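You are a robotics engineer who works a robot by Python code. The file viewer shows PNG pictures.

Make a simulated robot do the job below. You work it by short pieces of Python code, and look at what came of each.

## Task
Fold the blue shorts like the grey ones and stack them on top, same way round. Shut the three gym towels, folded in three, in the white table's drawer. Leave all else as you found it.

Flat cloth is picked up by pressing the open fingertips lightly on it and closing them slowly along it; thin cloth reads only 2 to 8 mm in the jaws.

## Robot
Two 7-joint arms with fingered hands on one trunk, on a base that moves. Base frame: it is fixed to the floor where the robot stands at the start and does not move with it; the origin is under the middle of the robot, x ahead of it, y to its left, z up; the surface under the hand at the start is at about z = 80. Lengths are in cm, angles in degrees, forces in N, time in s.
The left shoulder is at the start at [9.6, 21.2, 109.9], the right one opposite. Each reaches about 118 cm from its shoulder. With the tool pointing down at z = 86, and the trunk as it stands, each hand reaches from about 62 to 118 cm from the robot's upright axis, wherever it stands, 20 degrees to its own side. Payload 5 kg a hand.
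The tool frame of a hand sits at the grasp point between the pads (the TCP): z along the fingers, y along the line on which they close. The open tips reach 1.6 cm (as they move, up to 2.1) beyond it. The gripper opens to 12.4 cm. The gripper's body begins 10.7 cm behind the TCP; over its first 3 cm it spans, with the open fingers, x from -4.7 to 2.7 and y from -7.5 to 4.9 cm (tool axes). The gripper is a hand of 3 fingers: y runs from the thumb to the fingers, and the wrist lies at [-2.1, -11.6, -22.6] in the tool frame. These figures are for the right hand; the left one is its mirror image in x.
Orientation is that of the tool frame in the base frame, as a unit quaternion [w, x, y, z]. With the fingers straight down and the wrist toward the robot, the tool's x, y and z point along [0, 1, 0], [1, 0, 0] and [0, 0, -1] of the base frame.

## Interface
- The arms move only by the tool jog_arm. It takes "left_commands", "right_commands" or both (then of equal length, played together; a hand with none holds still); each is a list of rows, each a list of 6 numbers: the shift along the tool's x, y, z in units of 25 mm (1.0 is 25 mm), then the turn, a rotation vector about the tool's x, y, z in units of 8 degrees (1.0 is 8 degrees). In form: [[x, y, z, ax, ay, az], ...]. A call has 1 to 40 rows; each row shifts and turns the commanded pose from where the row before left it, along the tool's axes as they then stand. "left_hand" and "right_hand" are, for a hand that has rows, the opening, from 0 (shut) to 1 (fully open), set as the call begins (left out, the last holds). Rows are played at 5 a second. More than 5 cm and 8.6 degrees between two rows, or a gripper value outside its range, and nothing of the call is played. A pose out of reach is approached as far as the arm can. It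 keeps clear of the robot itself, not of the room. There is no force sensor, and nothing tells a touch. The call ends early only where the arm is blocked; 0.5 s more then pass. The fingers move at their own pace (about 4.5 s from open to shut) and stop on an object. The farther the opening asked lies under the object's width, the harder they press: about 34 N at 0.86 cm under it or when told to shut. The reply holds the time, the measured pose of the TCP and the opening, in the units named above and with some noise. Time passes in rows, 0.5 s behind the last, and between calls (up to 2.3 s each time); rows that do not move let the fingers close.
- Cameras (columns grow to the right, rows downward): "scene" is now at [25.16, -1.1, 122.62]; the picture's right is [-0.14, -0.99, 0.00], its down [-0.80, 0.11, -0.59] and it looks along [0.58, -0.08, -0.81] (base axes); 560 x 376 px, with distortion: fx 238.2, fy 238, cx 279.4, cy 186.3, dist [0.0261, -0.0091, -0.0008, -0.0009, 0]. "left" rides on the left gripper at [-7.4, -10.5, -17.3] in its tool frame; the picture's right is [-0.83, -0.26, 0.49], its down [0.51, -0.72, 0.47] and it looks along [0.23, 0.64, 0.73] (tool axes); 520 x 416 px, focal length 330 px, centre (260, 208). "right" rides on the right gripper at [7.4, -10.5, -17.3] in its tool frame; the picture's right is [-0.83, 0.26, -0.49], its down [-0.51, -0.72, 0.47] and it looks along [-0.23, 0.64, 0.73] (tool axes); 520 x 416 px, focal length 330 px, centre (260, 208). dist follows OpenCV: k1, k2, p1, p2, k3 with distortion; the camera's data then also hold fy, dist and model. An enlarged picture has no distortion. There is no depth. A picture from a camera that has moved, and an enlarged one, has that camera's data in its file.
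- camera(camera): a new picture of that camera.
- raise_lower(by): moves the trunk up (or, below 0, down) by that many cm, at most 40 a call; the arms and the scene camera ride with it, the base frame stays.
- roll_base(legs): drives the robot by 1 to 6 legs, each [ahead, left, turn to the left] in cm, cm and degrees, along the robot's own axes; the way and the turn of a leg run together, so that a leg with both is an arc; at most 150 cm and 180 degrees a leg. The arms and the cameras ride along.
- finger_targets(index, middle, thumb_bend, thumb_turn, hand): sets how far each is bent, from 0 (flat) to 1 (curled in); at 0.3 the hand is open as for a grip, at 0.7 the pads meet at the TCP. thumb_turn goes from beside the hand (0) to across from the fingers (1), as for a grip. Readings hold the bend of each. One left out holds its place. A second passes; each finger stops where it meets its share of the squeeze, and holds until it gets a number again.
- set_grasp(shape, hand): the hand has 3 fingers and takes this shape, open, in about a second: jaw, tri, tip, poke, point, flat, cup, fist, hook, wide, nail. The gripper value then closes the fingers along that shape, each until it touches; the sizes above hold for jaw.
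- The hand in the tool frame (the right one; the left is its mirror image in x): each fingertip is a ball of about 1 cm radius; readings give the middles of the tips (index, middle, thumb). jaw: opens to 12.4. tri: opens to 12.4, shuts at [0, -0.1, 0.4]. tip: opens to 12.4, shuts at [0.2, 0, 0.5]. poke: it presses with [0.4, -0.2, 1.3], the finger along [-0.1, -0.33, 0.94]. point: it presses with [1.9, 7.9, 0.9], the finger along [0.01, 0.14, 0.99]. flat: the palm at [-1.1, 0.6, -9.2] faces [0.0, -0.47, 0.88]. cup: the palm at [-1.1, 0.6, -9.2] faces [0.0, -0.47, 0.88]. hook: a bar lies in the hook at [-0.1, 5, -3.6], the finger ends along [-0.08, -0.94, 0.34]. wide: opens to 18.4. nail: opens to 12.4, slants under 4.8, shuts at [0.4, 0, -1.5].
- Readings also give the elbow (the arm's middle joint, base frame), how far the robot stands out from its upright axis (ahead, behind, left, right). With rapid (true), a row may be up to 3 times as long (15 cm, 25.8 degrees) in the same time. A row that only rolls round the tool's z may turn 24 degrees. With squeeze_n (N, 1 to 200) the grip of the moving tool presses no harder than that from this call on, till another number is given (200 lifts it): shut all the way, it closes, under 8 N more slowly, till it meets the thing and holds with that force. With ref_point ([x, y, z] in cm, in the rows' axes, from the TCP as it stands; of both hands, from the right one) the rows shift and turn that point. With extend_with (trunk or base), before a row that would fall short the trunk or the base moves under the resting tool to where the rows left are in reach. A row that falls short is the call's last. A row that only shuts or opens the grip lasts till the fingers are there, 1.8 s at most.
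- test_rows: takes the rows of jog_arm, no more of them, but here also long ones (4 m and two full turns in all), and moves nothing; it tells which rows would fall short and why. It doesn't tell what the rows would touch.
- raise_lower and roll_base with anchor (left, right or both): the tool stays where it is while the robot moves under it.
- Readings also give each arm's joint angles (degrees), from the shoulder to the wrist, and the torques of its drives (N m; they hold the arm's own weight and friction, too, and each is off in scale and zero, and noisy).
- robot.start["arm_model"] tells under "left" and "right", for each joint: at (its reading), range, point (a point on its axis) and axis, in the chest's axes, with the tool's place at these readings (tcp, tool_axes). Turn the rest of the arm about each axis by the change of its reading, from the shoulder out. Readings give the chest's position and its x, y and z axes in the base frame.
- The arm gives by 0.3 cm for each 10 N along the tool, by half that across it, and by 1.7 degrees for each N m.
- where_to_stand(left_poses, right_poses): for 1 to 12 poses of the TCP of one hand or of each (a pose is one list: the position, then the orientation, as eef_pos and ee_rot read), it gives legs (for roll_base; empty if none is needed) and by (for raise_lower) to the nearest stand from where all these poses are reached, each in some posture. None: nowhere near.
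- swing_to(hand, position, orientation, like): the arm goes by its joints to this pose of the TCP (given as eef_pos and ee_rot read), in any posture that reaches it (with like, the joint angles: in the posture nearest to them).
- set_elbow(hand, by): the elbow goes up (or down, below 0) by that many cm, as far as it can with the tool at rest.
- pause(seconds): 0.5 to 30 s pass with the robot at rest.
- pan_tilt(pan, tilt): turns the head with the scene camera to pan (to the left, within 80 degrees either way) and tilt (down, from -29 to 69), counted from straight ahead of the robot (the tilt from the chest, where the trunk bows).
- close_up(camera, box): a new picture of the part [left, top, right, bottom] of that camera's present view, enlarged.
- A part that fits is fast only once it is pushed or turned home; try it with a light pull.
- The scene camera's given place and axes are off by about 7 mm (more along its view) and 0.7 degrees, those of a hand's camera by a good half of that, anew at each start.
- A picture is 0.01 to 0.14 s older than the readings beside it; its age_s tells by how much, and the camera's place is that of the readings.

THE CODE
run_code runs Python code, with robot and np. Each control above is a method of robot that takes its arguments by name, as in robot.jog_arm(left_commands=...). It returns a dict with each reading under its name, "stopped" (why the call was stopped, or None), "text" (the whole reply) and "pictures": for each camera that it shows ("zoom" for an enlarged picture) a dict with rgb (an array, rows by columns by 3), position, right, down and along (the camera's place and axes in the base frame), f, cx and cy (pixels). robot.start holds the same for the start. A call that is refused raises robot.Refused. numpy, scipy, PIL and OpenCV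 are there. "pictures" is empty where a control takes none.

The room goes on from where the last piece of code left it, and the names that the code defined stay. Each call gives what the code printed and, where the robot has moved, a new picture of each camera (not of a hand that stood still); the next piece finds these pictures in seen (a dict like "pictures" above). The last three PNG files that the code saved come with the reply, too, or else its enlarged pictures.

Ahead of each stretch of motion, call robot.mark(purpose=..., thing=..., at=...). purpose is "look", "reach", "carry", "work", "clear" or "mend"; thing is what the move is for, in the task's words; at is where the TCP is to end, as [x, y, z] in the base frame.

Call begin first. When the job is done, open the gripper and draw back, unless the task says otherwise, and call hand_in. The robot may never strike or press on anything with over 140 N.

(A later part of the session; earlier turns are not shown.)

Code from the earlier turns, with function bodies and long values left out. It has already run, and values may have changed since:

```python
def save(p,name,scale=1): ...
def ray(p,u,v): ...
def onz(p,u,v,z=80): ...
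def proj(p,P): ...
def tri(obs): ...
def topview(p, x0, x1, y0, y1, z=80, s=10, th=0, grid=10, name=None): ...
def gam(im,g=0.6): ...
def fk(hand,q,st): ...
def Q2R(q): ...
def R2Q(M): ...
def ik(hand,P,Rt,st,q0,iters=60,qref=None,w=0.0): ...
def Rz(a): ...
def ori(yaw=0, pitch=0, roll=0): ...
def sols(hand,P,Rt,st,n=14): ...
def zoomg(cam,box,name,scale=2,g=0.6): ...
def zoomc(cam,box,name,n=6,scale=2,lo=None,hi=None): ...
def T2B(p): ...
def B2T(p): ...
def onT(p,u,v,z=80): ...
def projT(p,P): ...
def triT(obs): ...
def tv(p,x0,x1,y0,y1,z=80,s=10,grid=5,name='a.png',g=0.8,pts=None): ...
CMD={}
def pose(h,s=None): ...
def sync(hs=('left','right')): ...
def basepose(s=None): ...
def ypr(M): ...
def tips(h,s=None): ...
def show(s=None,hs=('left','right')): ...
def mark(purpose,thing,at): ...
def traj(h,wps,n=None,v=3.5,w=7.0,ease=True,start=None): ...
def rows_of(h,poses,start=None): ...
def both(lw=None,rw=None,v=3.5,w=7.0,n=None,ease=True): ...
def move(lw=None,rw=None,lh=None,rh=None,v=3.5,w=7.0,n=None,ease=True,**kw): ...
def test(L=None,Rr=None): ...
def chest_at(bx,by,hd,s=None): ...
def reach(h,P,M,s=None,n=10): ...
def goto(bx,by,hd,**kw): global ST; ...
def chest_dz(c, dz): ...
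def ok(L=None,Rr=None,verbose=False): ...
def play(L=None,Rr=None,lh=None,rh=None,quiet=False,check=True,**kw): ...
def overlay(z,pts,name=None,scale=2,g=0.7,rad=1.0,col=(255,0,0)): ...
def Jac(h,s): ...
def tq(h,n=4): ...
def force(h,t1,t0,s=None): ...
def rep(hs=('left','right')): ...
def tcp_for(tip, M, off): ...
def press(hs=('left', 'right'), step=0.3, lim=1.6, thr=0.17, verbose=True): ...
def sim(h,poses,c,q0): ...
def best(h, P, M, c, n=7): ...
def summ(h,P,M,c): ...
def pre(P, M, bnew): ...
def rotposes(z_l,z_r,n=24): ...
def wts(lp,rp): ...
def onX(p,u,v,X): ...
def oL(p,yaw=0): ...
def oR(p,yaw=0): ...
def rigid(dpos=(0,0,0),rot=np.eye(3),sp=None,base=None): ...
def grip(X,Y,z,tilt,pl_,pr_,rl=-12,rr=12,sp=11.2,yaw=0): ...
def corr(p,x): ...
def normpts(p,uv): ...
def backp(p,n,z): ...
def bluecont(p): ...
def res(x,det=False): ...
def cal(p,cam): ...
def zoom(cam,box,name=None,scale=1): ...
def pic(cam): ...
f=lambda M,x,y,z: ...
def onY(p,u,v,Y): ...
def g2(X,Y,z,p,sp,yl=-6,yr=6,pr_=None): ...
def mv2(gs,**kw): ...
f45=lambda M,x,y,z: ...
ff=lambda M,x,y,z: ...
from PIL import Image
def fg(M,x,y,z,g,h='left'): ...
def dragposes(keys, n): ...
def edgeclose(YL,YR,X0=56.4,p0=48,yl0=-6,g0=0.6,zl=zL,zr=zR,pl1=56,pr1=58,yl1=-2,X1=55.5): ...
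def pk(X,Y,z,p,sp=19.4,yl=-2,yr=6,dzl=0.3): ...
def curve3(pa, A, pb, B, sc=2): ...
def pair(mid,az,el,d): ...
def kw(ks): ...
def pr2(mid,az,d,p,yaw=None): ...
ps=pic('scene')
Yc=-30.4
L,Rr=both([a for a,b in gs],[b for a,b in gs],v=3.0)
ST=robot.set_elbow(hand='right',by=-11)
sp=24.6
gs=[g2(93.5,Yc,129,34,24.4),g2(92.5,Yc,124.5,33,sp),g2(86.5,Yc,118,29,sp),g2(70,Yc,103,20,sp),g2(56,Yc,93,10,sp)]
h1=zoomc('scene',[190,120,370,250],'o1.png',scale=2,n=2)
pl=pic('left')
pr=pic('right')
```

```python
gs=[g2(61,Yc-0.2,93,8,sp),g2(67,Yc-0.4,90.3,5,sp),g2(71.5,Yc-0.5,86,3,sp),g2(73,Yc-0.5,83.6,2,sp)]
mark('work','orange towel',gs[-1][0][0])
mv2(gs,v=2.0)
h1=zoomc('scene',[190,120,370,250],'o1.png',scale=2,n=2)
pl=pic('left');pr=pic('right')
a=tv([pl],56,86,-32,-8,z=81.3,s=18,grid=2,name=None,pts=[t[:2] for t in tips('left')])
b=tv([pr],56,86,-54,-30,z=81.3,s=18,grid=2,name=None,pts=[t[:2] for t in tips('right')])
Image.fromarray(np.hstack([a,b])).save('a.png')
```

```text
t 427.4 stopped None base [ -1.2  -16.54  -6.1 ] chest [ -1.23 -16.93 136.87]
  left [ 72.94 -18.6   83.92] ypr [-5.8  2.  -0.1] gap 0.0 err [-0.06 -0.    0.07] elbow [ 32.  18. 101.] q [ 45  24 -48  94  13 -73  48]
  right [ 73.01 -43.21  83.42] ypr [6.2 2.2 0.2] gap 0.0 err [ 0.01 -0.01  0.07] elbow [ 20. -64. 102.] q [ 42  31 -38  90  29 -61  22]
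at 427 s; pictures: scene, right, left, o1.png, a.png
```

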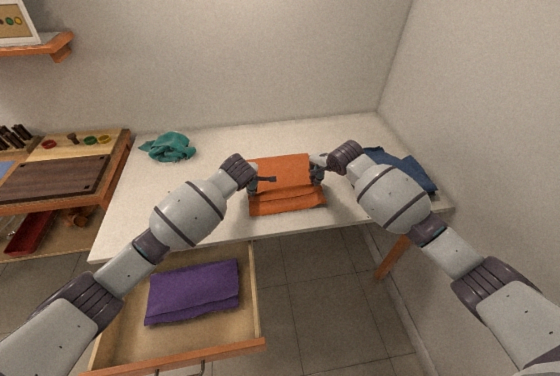

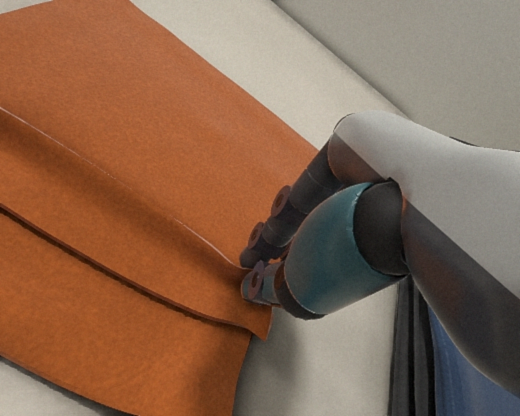

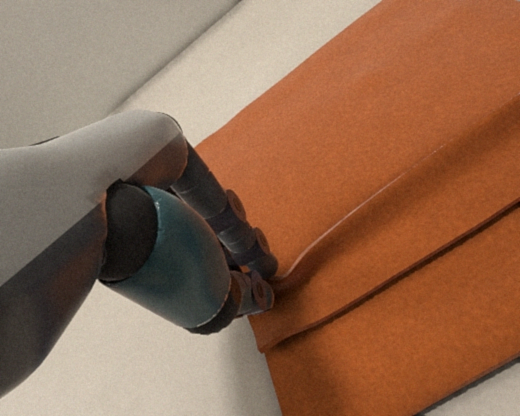

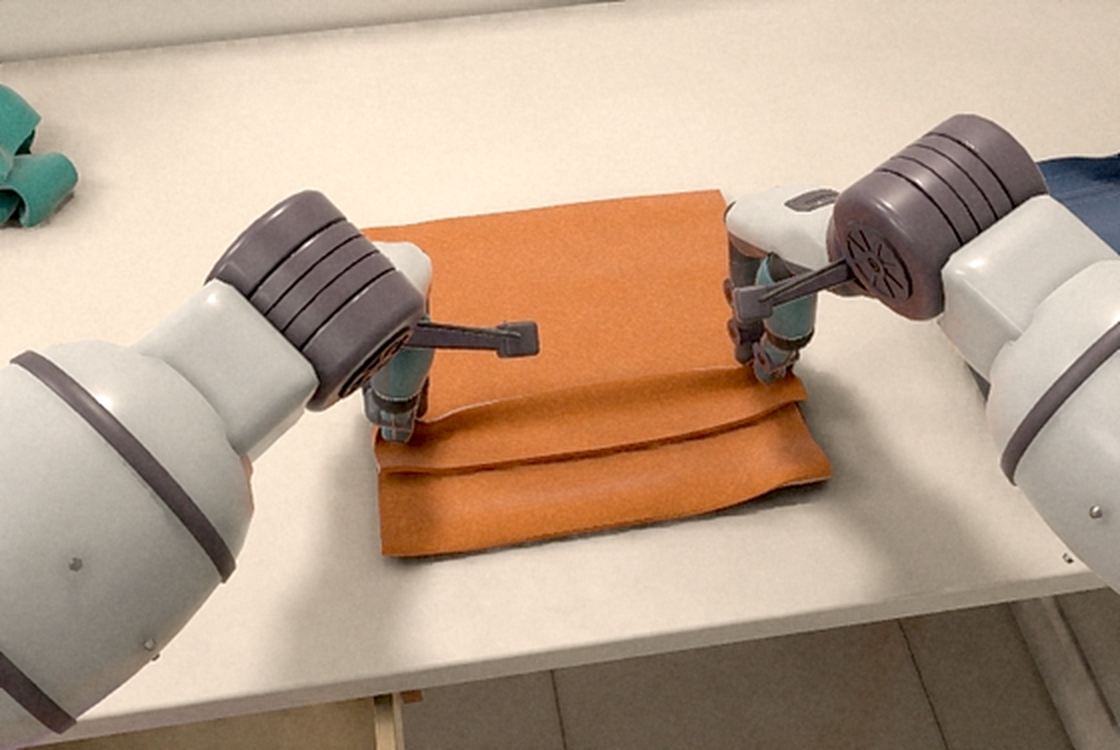

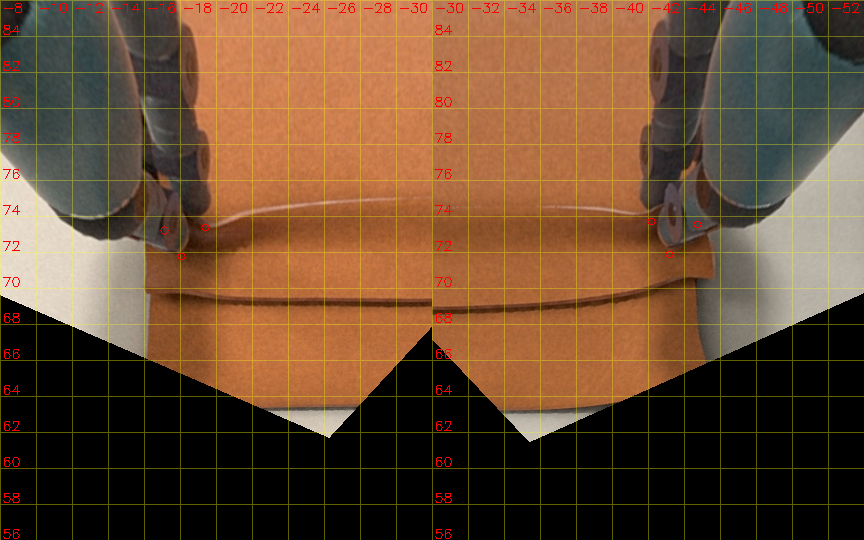

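```python
def tb(X,zl,zr,p,sp,Y): return f45(ori(-6,p,0),X,Y+sp/2,zl),f45(ori(6,p,0),X,Y-sp/2,zr)
Y0=Yc-0.5
mark('clear','orange towel',(71,Y0+12,85))
gs=[g2(72.4,Y0,83.7,2,sp),g2(72.3,Y0,84.8,3,sp)]
L,Rr=both([a for a,b in gs],[b for a,b in gs],n=7,ease=False)
play(L,Rr,lh=0.45,rh=0.45,quiet=True)
gs=[tb(67,84.6,84,9,22.5,Y0),tb(66.2,83.0,82.35,12,21,Y0)]
mark('work','orange towel',tb(76.5,82.9,82.25,12,21,Y0)[0][0])
L,Rr=both([a for a,b in gs],[b for a,b in gs],v=1.5,w=4)
play(L,Rr,quiet=True)
mv2([tb(76.3,82.9,82.25,12,21,Y0)],v=1.2)
h1=zoomc('scene',[220,135,350,225],'o1.png',scale=2,n=2)
```

```text
t 432.8 stopped None base [ -1.2  -16.54  -6.1 ] chest [ -1.23 -16.88 136.87]
  left [ 79.96 -20.69  84.05] ypr [-6.1 11.9 -0.1] gap 5.62 err [-0.07  0.1   0.02] elbow [ 34.  15. 101.] q [ 47  21 -49  85   4 -62  50]
  right [ 80.03 -40.94  83.42] ypr [ 6.2 12.1 -0.2] gap 5.55 err [0.01 0.07 0.04] elbow [ 23. -60. 101.] q [ 44  26 -38  82  22 -49  23]
at 433 s; pictures: scene, right, left, o1.png
```

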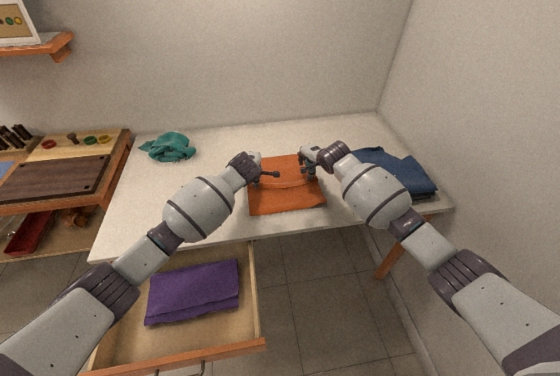

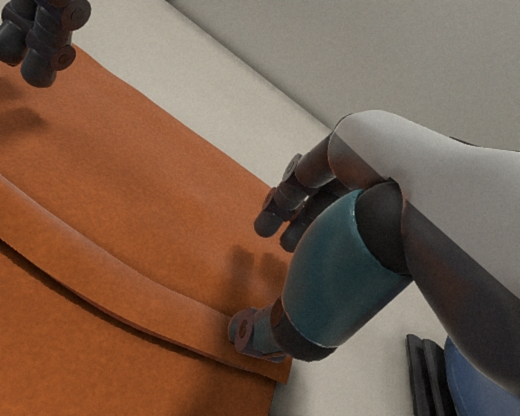

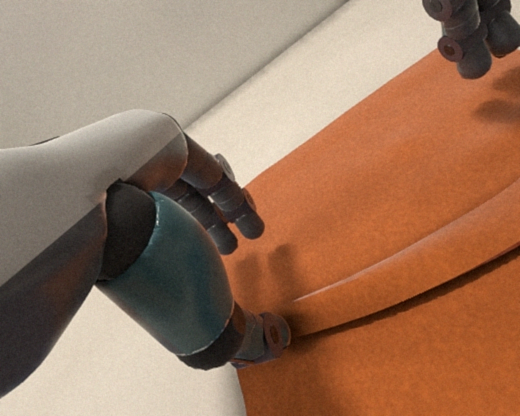

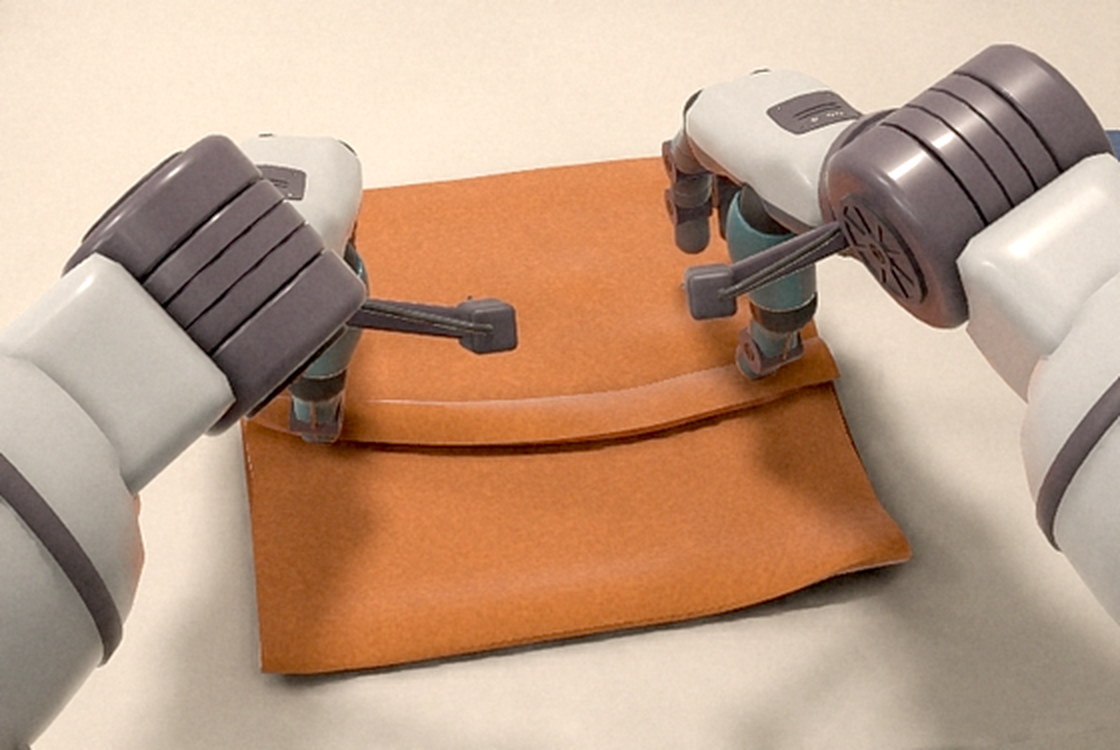

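```python
mark('work','orange towel',tb(80.8,82.7,82.05,12,21,Y0)[0][0])
mv2([tb(77.5,82.7,82.05,12,21,Y0),tb(80.8,82.65,82.0,12,21,Y0)],v=1.1)
h1=zoomc('scene',[220,135,350,225],'o1.png',scale=2,n=2)
```

```text
t 434.3 stopped None base [ -1.2  -16.54  -6.1 ] chest [ -1.24 -16.9  136.87]
  left [ 84.44 -20.76  83.78] ypr [-6.1 11.9 -0.1] gap 5.62 err [-0.09  0.03 -0.  ] elbow [ 36.  13. 103.] q [ 51  18 -49  77   6 -58  48]
  right [ 84.5  -40.96  83.24] ypr [ 6.2 12.1 -0.2] gap 5.58 err [-0.03  0.05  0.11] elbow [ 26. -58. 103.] q [ 49  23 -39  73  24 -46  20]
at 434 s; pictures: scene, right, left, o1.png
```

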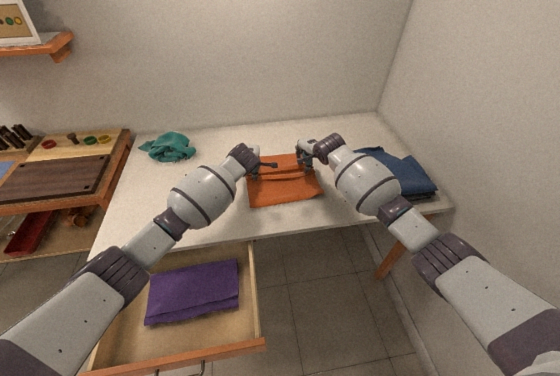

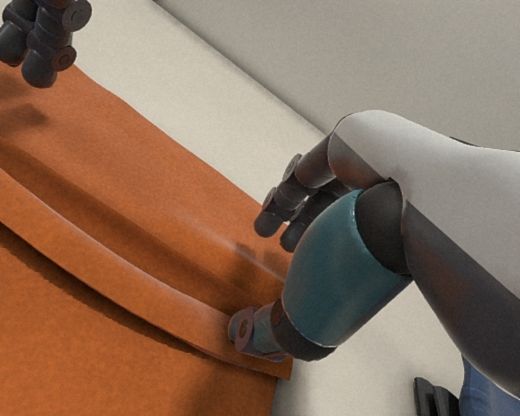

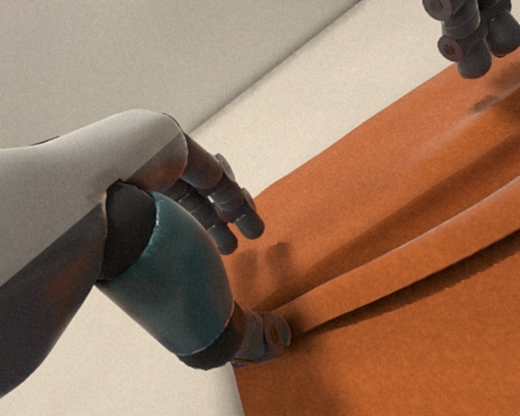

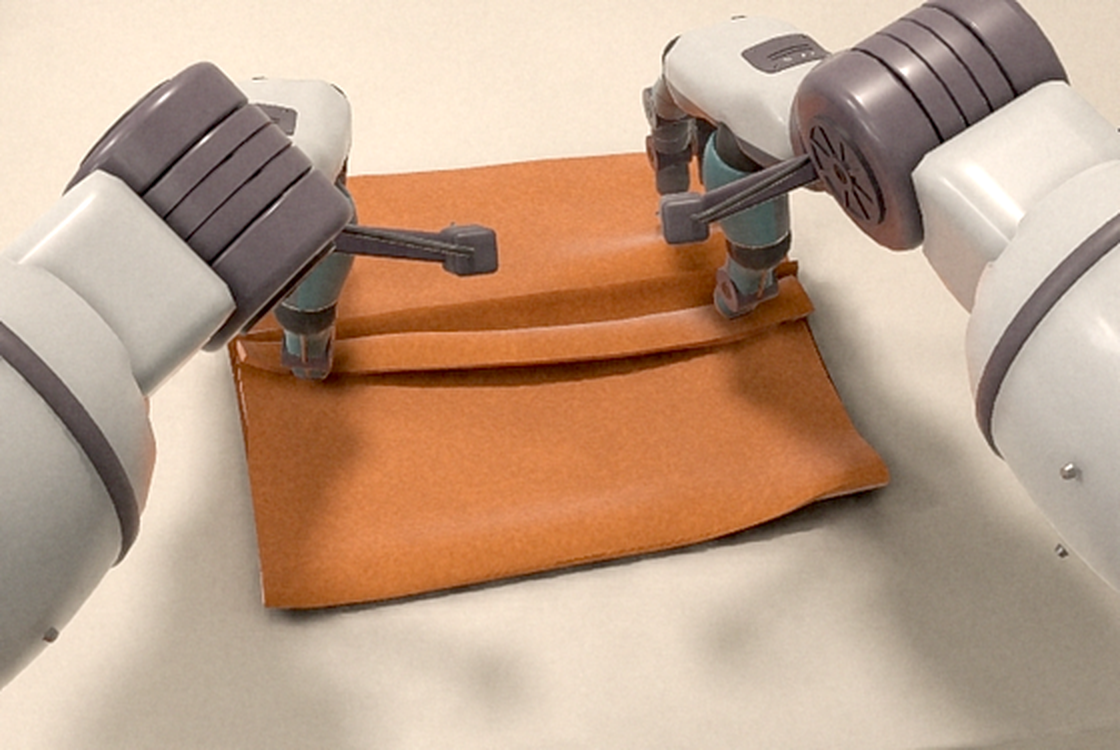

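```python
mark('mend','orange towel',tb(75,85,84.4,12,21,Y0)[0][0])
mv2([tb(76.0,82.65,82.0,12,21,Y0)],v=1.3,quiet=True)
mv2([tb(76.2,84.2,83.6,12,21,Y0),tb(74,85.6,85.0,12,21,Y0)],v=1.2)
h1=zoomc('scene',[220,135,350,225],'o1.png',scale=2,n=2)
```

```text
t 437.2 stopped None base [ -1.2  -16.54  -6.1 ] chest [ -1.25 -16.89 136.9 ]
  left [ 77.69 -20.73  86.81] ypr [-6.  12.1 -0.1] gap 5.62 err [-0.04  0.06  0.08] elbow [ 33.  16. 101.] q [ 47  22 -49  92   4 -66  51]
  right [ 77.79 -41.01  86.19] ypr [ 6.  12.2 -0.3] gap 5.61 err [0.07 0.   0.06] elbow [ 21. -62. 102.] q [ 43  29 -38  89  22 -53  25]
at 437 s; pictures: scene, right, left, o1.png
```

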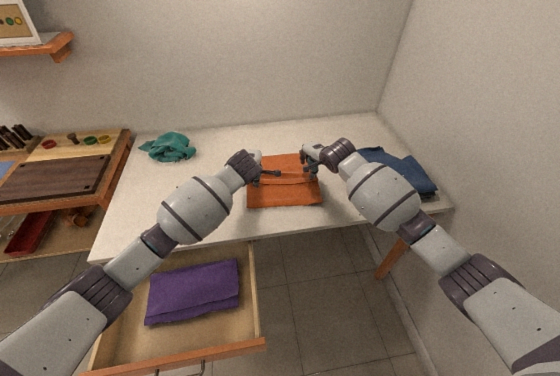

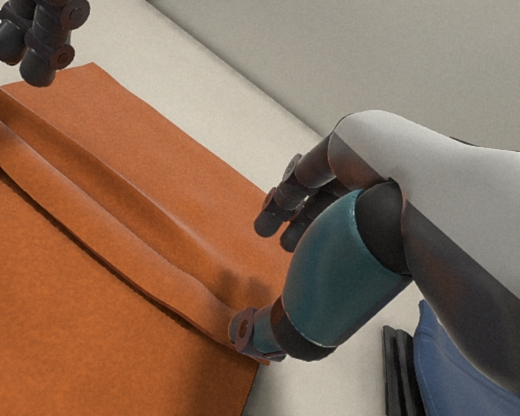

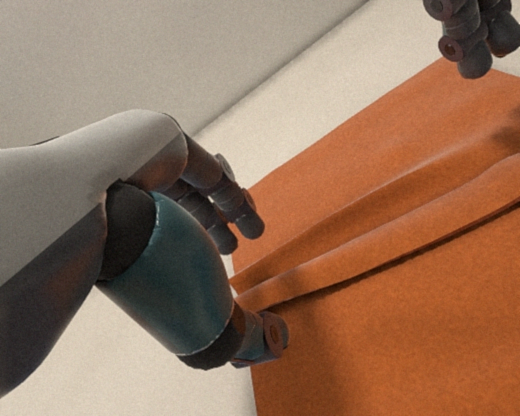

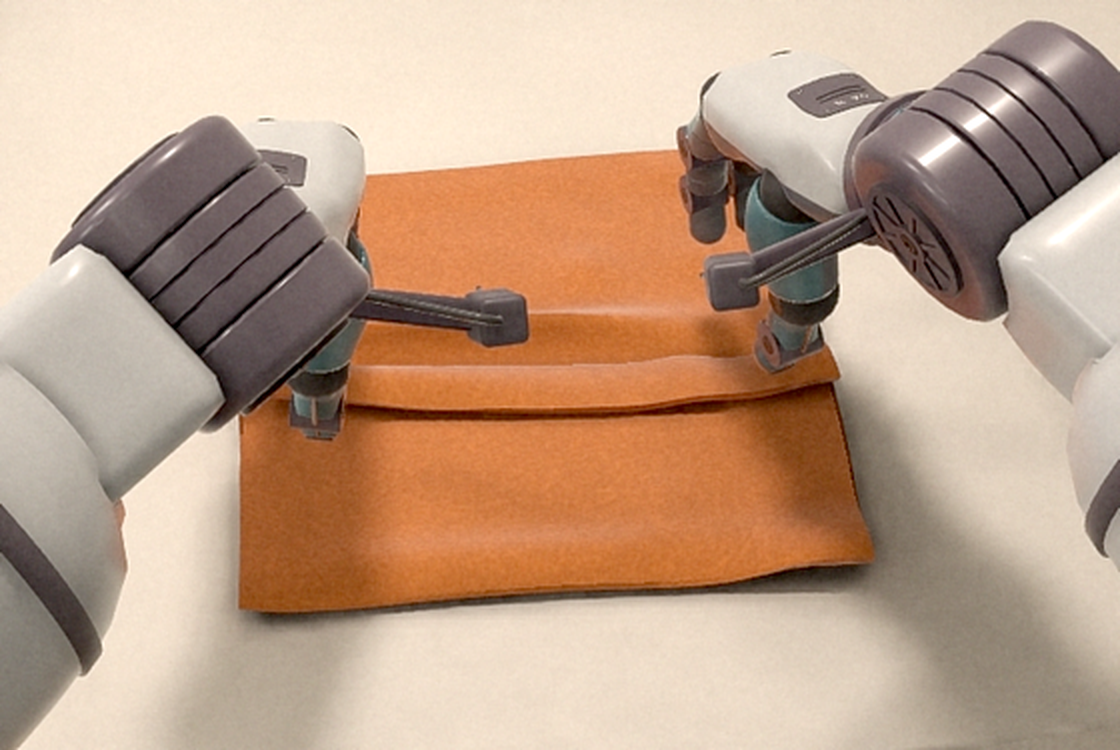

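```python
pl=pic('left');pr=pic('right')
a=tv([pl],62,98,-34,-12,z=81.4,s=18,grid=2,name=None,pts=[t[:2] for t in tips('left')])
b=tv([pr],62,98,-50,-26,z=81.4,s=18,grid=2,name=None,pts=[t[:2] for t in tips('right')])
Image.fromarray(np.hstack([a,b])).save('a.png')
h2=zoomc('left',[220,230,400,350],'o2.png',scale=2,n=3)
h3=zoomc('right',[100,230,290,390],'o3.png',scale=2,n=3)
```

```text
at 437 s; pictures: a.png, o2.png, o3.png
```

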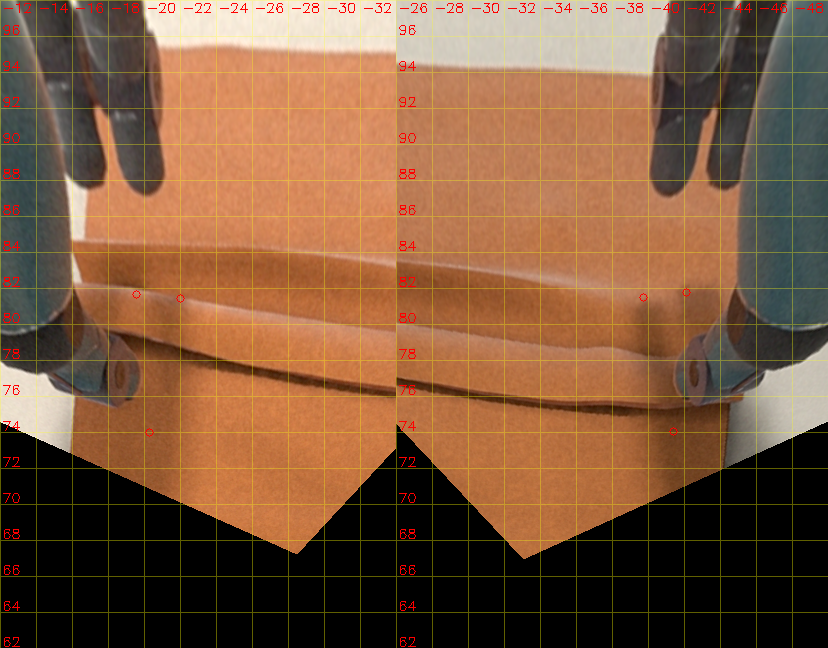

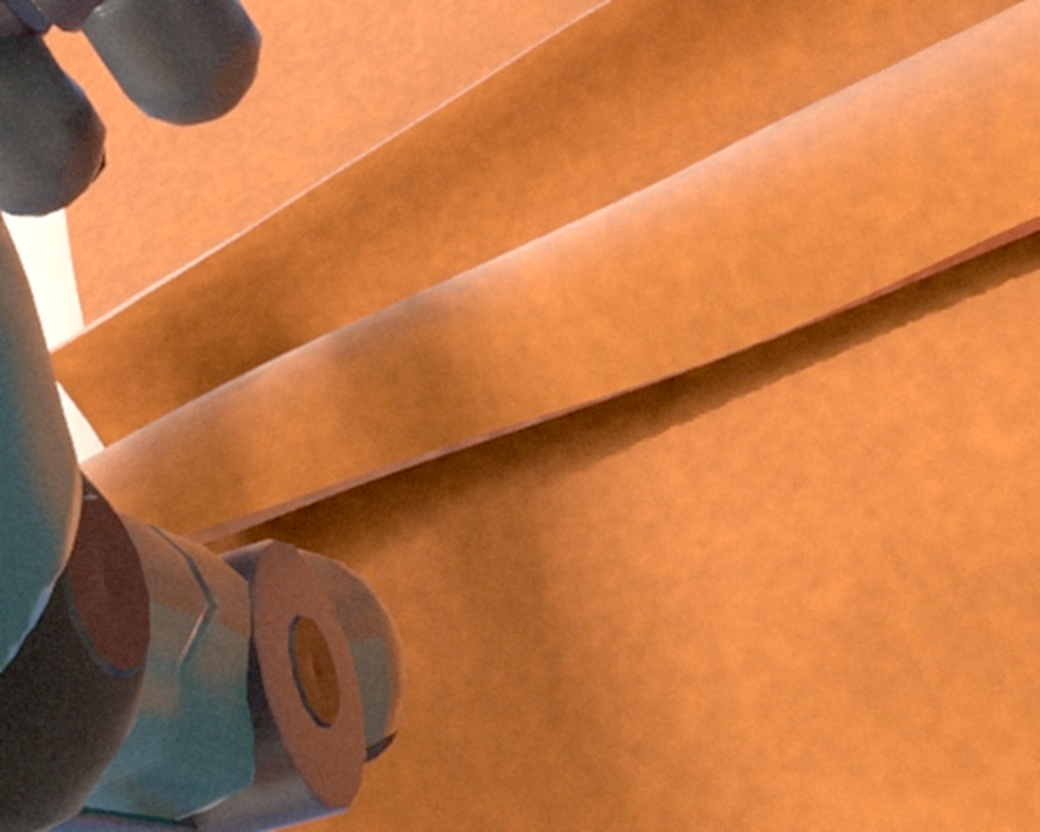

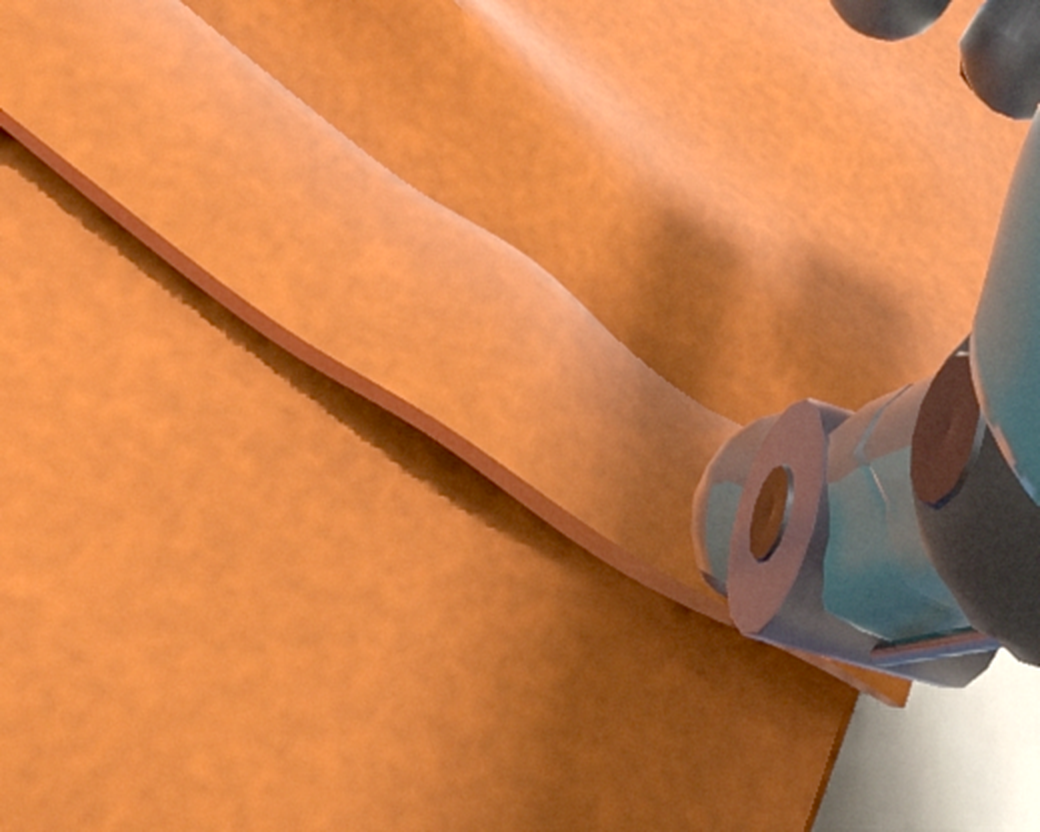

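```python
S=[(347,403),(400,407),(450,410),(520,410),(600,407),(660,401),(720,395),(780,388),(838,378)]
print('left');curve3(h2,[(300,505),(500,436),(700,367),(900,283),(1030,225)],h1,[(300,398)]+S)
print('right');curve3(h3,[(10,125),(200,280),(400,408),(600,550),(720,612),(900,703)],h1,S)
print('corner R',triT([(h3,903/2,705/2),(h1,839/2,378/2)]))
print('near fold',onT(h1,239/2,609/2,80.8).round(1),onT(h1,560/2,590/2,80.8).round(1),onT(h1,874/2,561/2,80.8).round(1))
```

```text
left
(300, 505) -> [300. 398.] [ 79.3 -19.3  81.6] 0.01
(500, 436) -> [358. 404.] [ 78.8 -22.1  81.1] 0.01
(700, 367) -> [413. 408.] [ 78.3 -24.7  80.8] 0.0
(900, 283) -> [468. 410.] [ 78.1 -27.4  80.3] 0.0
(1030, 225) -> [499. 410.] [ 77.9 -29.   80.3] 0.07
right
(10, 125) -> [560. 409.] [ 75.3 -31.5  82.6] 0.02
(200, 280) -> [622. 405.] [ 74.5 -34.4  83.2] 0.0
(400, 408) -> [679. 399.] [ 74.6 -37.1  83. ] 0.02
(600, 550) -> [739. 393.] [ 74.3 -40.   83.2] 0.02
(720, 612) -> [771. 389.] [ 74.7 -41.8  82.7] 0.04
(900, 703) -> [830. 379.] [ 75.5 -45.   81.9] 0.03
corner R (array([ 76.14, -45.66,  81.05]), array([0.17, 0.17]))
near fold [ 67.5 -15.3  80.8] [ 65.9 -29.8  80.8] [ 65.  -44.3  80.8]
at 437 s; pictures: none, as the robot has not moved
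```

```python
def tb2(dX,dz,XL,XR,p=12,YL=-21.2,YR=-40.6,zl=81.8,zr=81.15): return f45(ori(-8,p,0),XL+dX,YL,zl+dz),f45(ori(4,p,0),XR+dX,YR,zr+dz)
XL,XR=78.5,75.2
mark('mend','orange towel',tb2(5,2,XL,XR)[0][0])
mv2([tb2(-2.6,1.6,XL,XR),tb2(-2.4,0.15,XL,XR)],v=1.2,quiet=True)
gs=[tb2(-1.5,0.15,XL,XR),tb2(-0.5,0.15,XL,XR),tb2(0.3,0.7,XL,XR),tb2(1.1,1.3,XL,XR),tb2(2.0,1.8,XL,XR),tb2(3.0,2.0,XL,XR),tb2(4.0,2.0,XL,XR),tb2(5.0,2.0,XL,XR)]
play([a for a,b in gs],[b for a,b in gs])
h1=zoomc('scene',[220,135,350,225],'o1.png',scale=2,n=2)
```

```text
t 440.9 stopped None base [ -1.2  -16.53  -6.1 ] chest [ -1.27 -16.88 136.89]
  left [ 87.14 -21.68  84.93] ypr [-7.9 11.9  0.1] gap 5.61 err [-0.07  0.04 -0.  ] elbow [ 38.  11. 104.] q [ 54  17 -49  72   9 -55  45]
  right [ 83.95 -40.25  84.34] ypr [ 4.2 12.1 -0.1] gap 5.61 err [0.02 0.09 0.06] elbow [ 26. -58. 103.] q [ 48  23 -39  76  21 -49  23]
at 441 s; pictures: scene, right, left, o1.png
```

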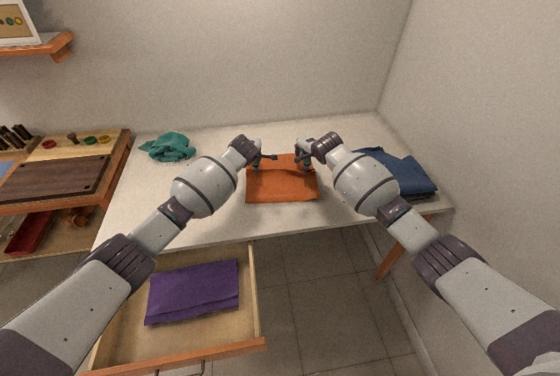

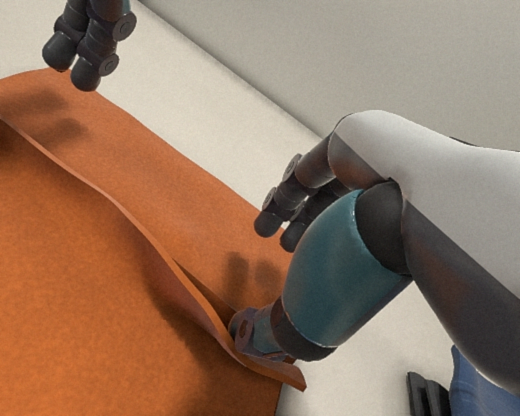

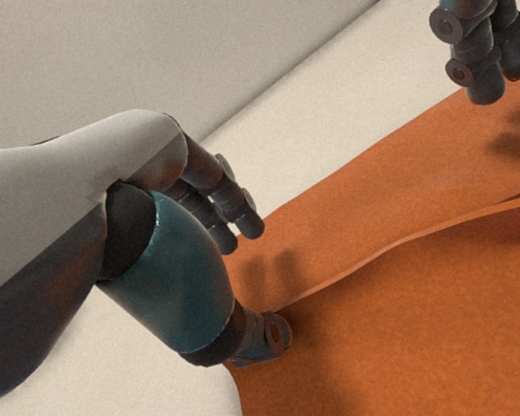

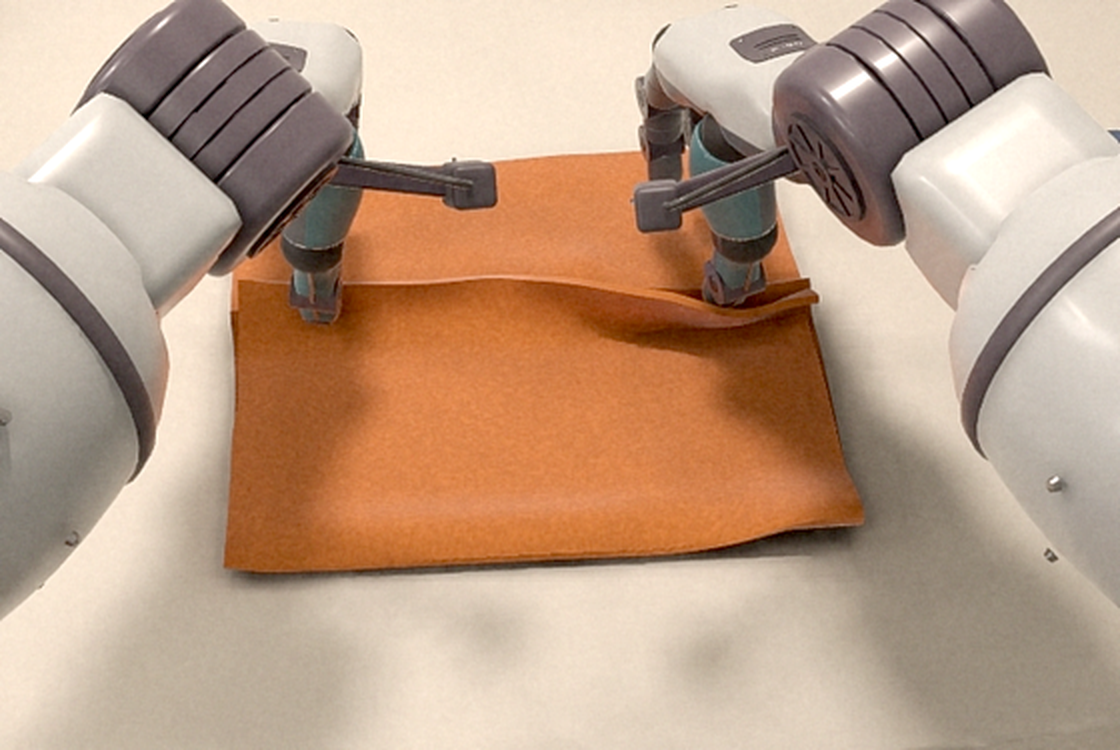

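```python
gl,gr=g2(89.5,Y0,88,4,23.5)
mark('reach','orange towel',gl[0])
move([(CMD['left'][0]+[0.3,0,2.2],None),gl],[(CMD['right'][0]+[0.8,0,2.6],None),gr],lh=0.29,rh=0.29,v=1.5)
h1=zoomc('scene',[220,135,350,225],'o1.png',scale=2,n=2)
pl=pic('left');pr=pic('right')
a=tv([pl],72,102,-34,-10,z=80.5,s=18,grid=2,name=None,pts=[t[:2] for t in tips('left')])
b=tv([pr],72,102,-52,-28,z=80.5,s=18,grid=2,name=None,pts=[t[:2] for t in tips('right')])
Image.fromarray(np.hstack([a,b])).save('a.png')
```

```text
t 442.9 stopped None base [ -1.2  -16.54  -6.1 ] chest [ -1.26 -16.9  136.88]
  left [ 89.44 -19.09  88.22] ypr [-6.   4.  -0.2] gap 3.59 err [-0.06  0.06 -0.03] elbow [ 41.  11. 108.] q [ 60  16 -48  67  20 -62  38]
  right [ 89.47 -42.59  87.78] ypr [6.1 3.9 0.1] gap 3.71 err [-0.03  0.06  0.03] elbow [ 33. -56. 109.] q [ 60  19 -40  60  33 -54  11]
at 443 s; pictures: scene, right, left, o1.png, a.png
```

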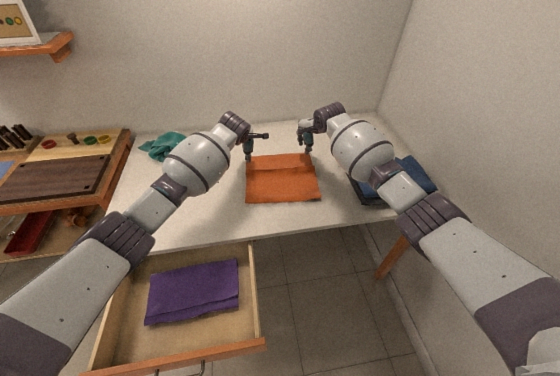

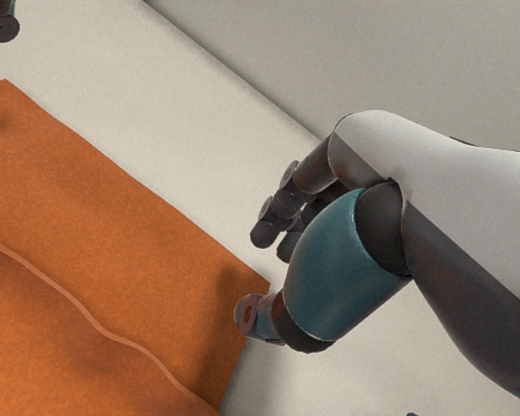

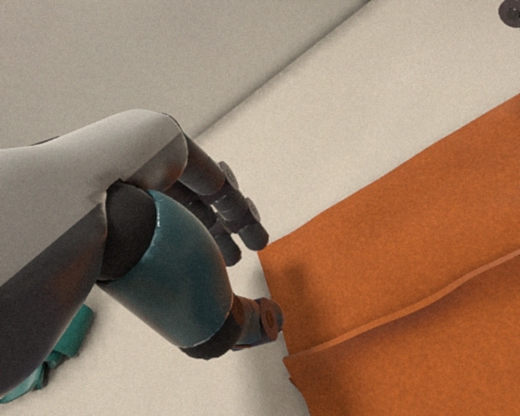

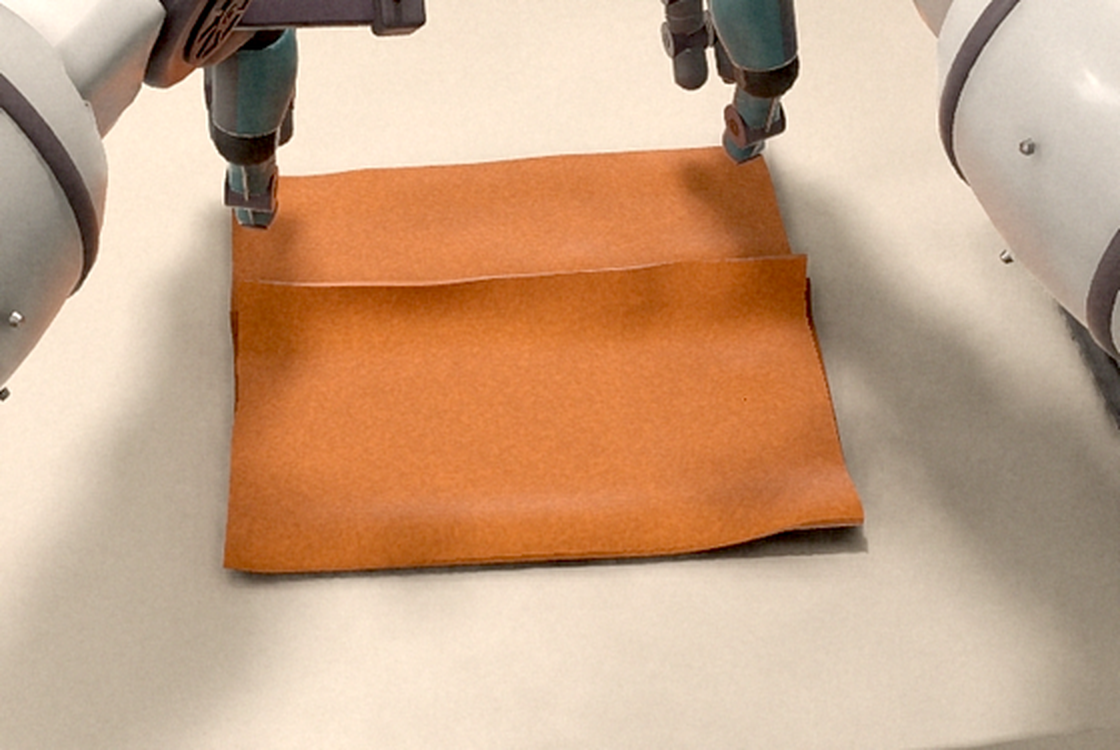

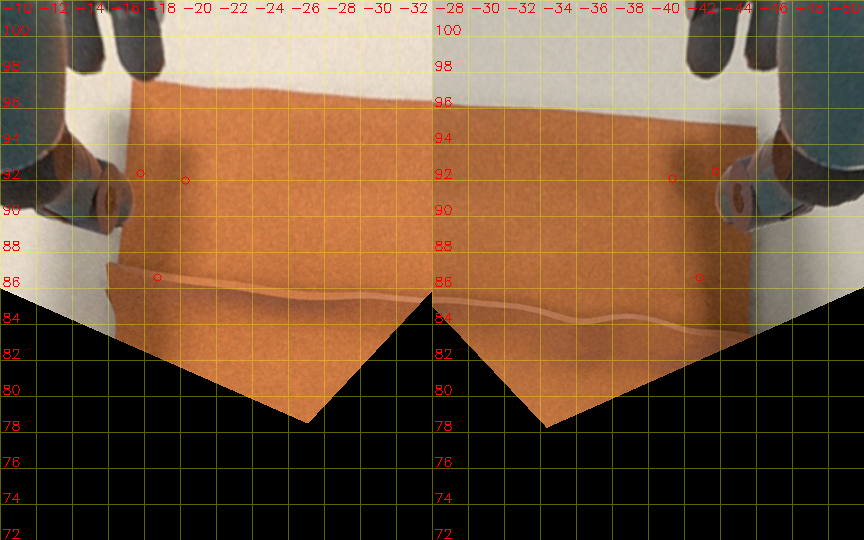

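```python
lw=[((93.2,-19.9,85),ori(-11,1.8,0)),((93.4,-20,82.6),ori(-11,1.8,0))]
rw=[((91.2,-43.2,84.6),ori(1,1.8,0)),((91.3,-43.2,82.0),ori(1,1.8,0))]
mark('reach','orange towel',(93.4,-20,81.8))
move(lw,rw,v=1.8)
t0={h:np.array(ST[h+'_joint torques']) for h in ('left','right')}
d=press(step=0.3,lim=1.5,thr=0.17)
print(d);print(tips('left'),tips('right'));show()
```

```text
t 444.4 stopped None base [ -1.2  -16.54  -6.1 ] chest [ -1.21 -16.88 136.88]
  left [ 93.32 -19.89  82.6 ] ypr [-10.8   1.7  -0.1] gap 3.59 err [-0.08  0.11 -0.  ] elbow [ 43.   5. 110.] q [ 64  10 -48  48  26 -51  27]
  right [ 91.33 -43.14  82.03] ypr [1.2 1.7 0.1] gap 3.71 err [0.03 0.06 0.03] elbow [ 36. -52. 109.] q [ 62  14 -40  47  30 -49  13]
left cmd z 82.3 lag -0.05 F [ 1.2 -0.4 -0.6]
right cmd z 81.7 lag 0.05 F [-3.1 -0.2  1.9]
left cmd z 82.0 lag 0.1 F [ 0.4 -0.3  2.2]
right cmd z 81.4 lag 0.09 F [-3.1 -0.7  3. ]
left cmd z 81.7 lag 0.32 F [3.6 0.6 5.9]
right cmd z 81.1 lag 0.3 F [-0.8 -1.2  5.4]
{'left': True, 'right': True}
[[ 95.75 -21.39  81.62]
 [ 96.33 -18.9   81.64]
 [ 90.52 -19.39  81.51]] [[ 93.99 -42.12  81.02]
 [ 94.15 -44.54  80.98]
 [ 88.45 -43.12  80.89]]
t 446.2 stopped None base [ -1.2  -16.54  -6.1 ] chest [ -1.45 -16.89 136.91]
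  left [ 93.32 -19.94  82.02] ypr [-10.8   1.7  -0.1] gap 3.55 err [-0.08  0.06  0.32] elbow [ 43.   5. 110.] q [ 64   9 -48  46  26 -50  26]
  right [ 91.27 -43.14  81.43] ypr [1.2 1.7 0.1] gap 3.51 err [-0.03  0.06  0.33] elbow [ 36. -51. 109.] q [ 62  14 -40  46  30 -48  12]
at 446 s; pictures: scene, right, left
```

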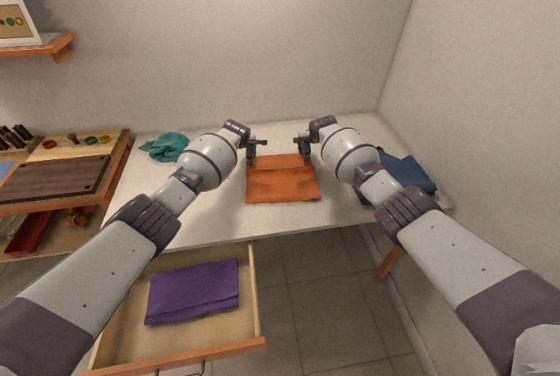

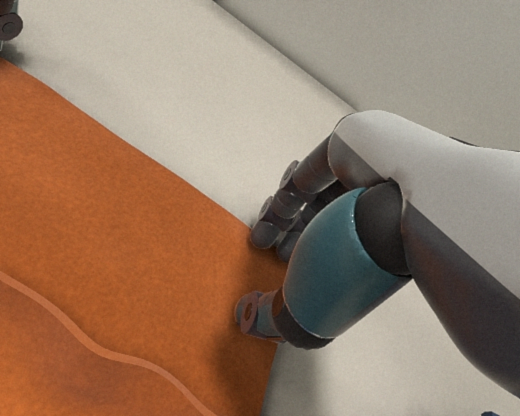

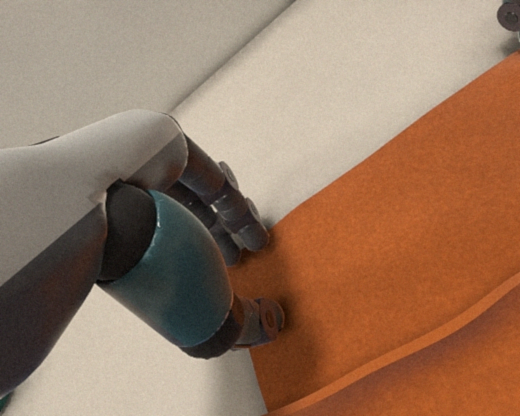

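```python
play([CMD['left']]*7,[CMD['right']]*7,lh=0.0,rh=0.0,quiet=True)
print(tips('left'),tips('right'))
lw=[((94,-20,83.2),ori(-11,5,0)),((96.6,-20.0,84),ori(-11,12,0))]
rw=[((91.9,-43.3,82.7),ori(1,5,0)),((94.4,-43.7,83.5),ori(1,12,0))]
mark('work','orange towel',lw[-1][0])
move(lw,rw,v=1.2,w=4)
h1=zoomc('scene',[220,135,350,225],'o1.png',scale=2,n=2)
```

```text
[[ 93.67 -20.93  81.52]
 [ 94.13 -18.62  81.71]
 [ 91.9  -19.68  81.52]] [[ 92.01 -42.21  80.92]
 [ 91.9  -44.75  81.01]
 [ 89.84 -43.13  80.96]]
t 449.7 stopped None base [ -1.2  -16.54  -6.1 ] chest [ -1.25 -16.92 136.86]
  left [ 96.53 -19.92  84.08] ypr [-11.   11.7   0. ] gap 0.0 err [-0.07  0.08  0.08] elbow [ 43.   6. 110.] q [ 63  11 -49  48  19 -42  32]
  right [ 94.52 -43.64  83.71] ypr [ 1.2 11.7  0.1] gap 0.0 err [0.12 0.06 0.21] elbow [ 35. -52. 109.] q [ 61  15 -40  48  27 -39  15]
at 450 s; pictures: scene, right, left, o1.png
```

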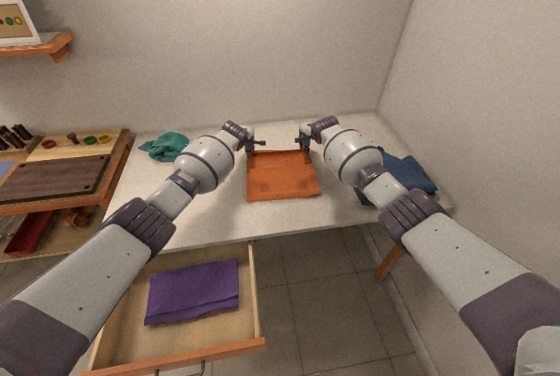

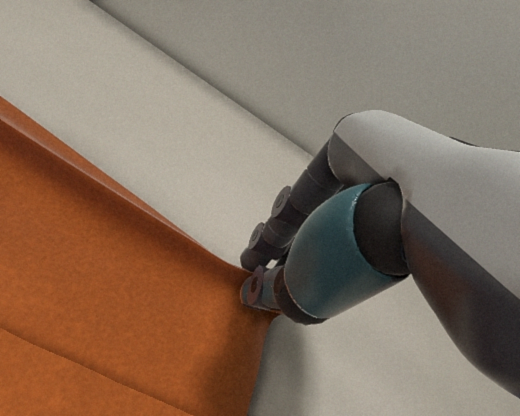

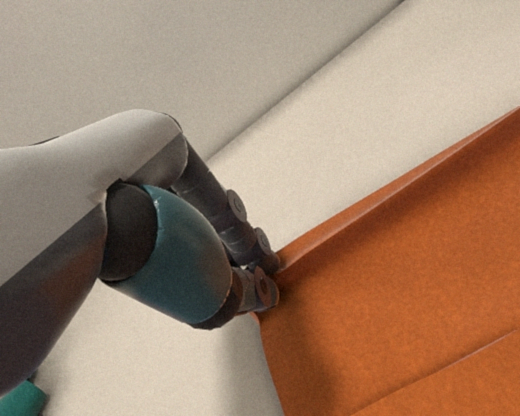

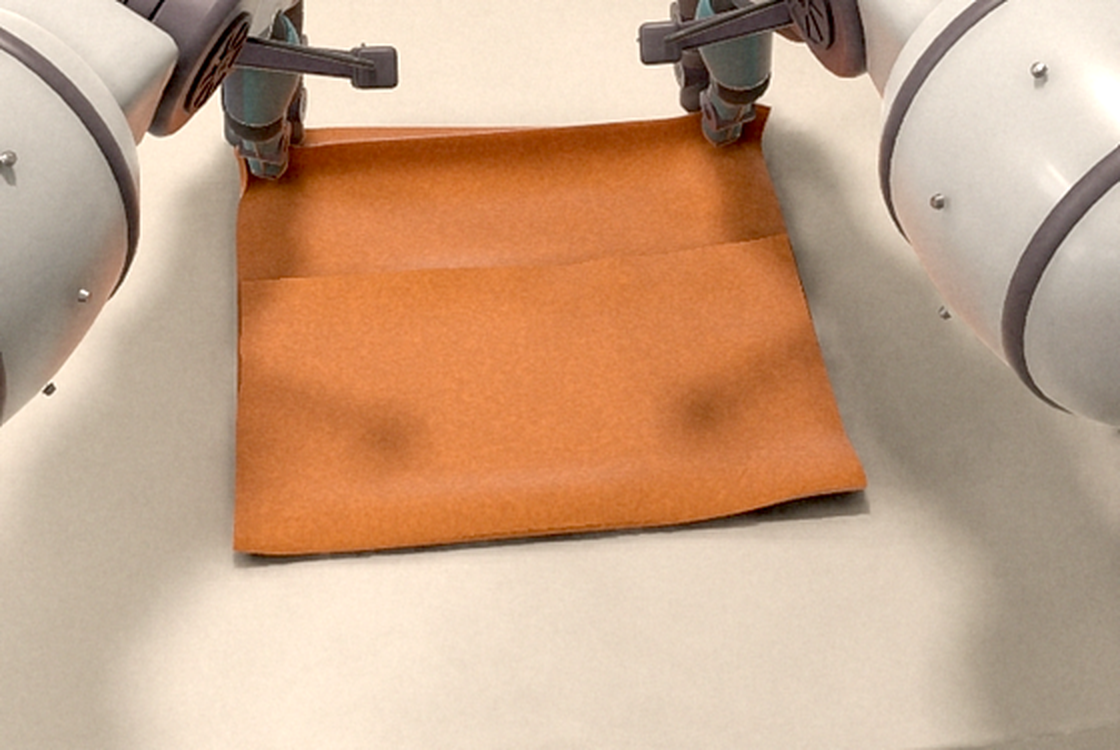

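```python
print('near',onT(h1,234/2,550/2,80.8).round(1),onT(h1,560/2,535/2,80.6).round(1),onT(h1,865/2,488/2,81.2).round(1))
print('inner',onT(h1,242/2,281/2,81.2).round(1),onT(h1,560/2,263/2,81).round(1),onT(h1,788/2,235/2,81.2).round(1))
pl=pic('left');pr=pic('right')
print(onT(pl,360,410,81.0).round(1),onT(pl,518,328,81.0).round(1),onT(pr,2,330,81).round(1),onT(pr,180,410,81).round(1))
```

```text
near [ 70.9 -15.3  80.8] [ 69.3 -30.4  80.6] [ 69.  -45.   81.2]
inner [ 88.5 -17.1  81.2] [ 87.1 -33.7  81. ] [ 86.8 -46.   81.2]
[ 88.2 -21.1  81. ] [ 87.3 -29.1  81. ] [ 86.6 -32.9  81. ] [ 86.5 -41.9  81. ]
at 451 s; pictures: none, as the robot has not moved
```

```python
def g3(X,z,p,dY): return ([X,-20+dY,z+0.25],ori(-10,p,0)),([X-2.0,-43.7+dY,z-0.25],ori(2,p,0))
gs=[g3(94.7,87.8,10,0.1),g3(89,90.2,6,0.5),g3(83.5,88,2,0.9),g3(79.6,84.8,0,1.2)]
mark('work','orange towel',gs[-1][0][0])
mv2(gs,v=1.8)
h1=zoomc('scene',[220,135,350,225],'o1.png',scale=2,n=2)
pl=pic('left');pr=pic('right')
a=tv([pl],64,94,-34,-10,z=82,s=18,grid=2,name=None,pts=[t[:2] for t in tips('left')])
b=tv([pr],64,94,-52,-28,z=82,s=18,grid=2,name=None,pts=[t[:2] for t in tips('right')])
Image.fromarray(np.hstack([a,b])).save('a.png')
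```

```text
t 454.1 stopped None base [ -1.2  -16.54  -6.1 ] chest [ -1.26 -16.94 136.87]
  left [ 79.49 -18.77  85.07] ypr [-10.2   0.   -0.2] gap 0.0 err [-0.11  0.03  0.02] elbow [ 37.  16. 104.] q [ 52  22 -49  82  21 -68  40]
  right [ 77.66 -42.46  84.69] ypr [2.  0.1 0.1] gap 0.0 err [0.06 0.04 0.14] elbow [ 25. -61. 104.] q [ 48  27 -40  82  28 -64  25]
at 454 s; pictures: scene, right, left, o1.png, a.png
```

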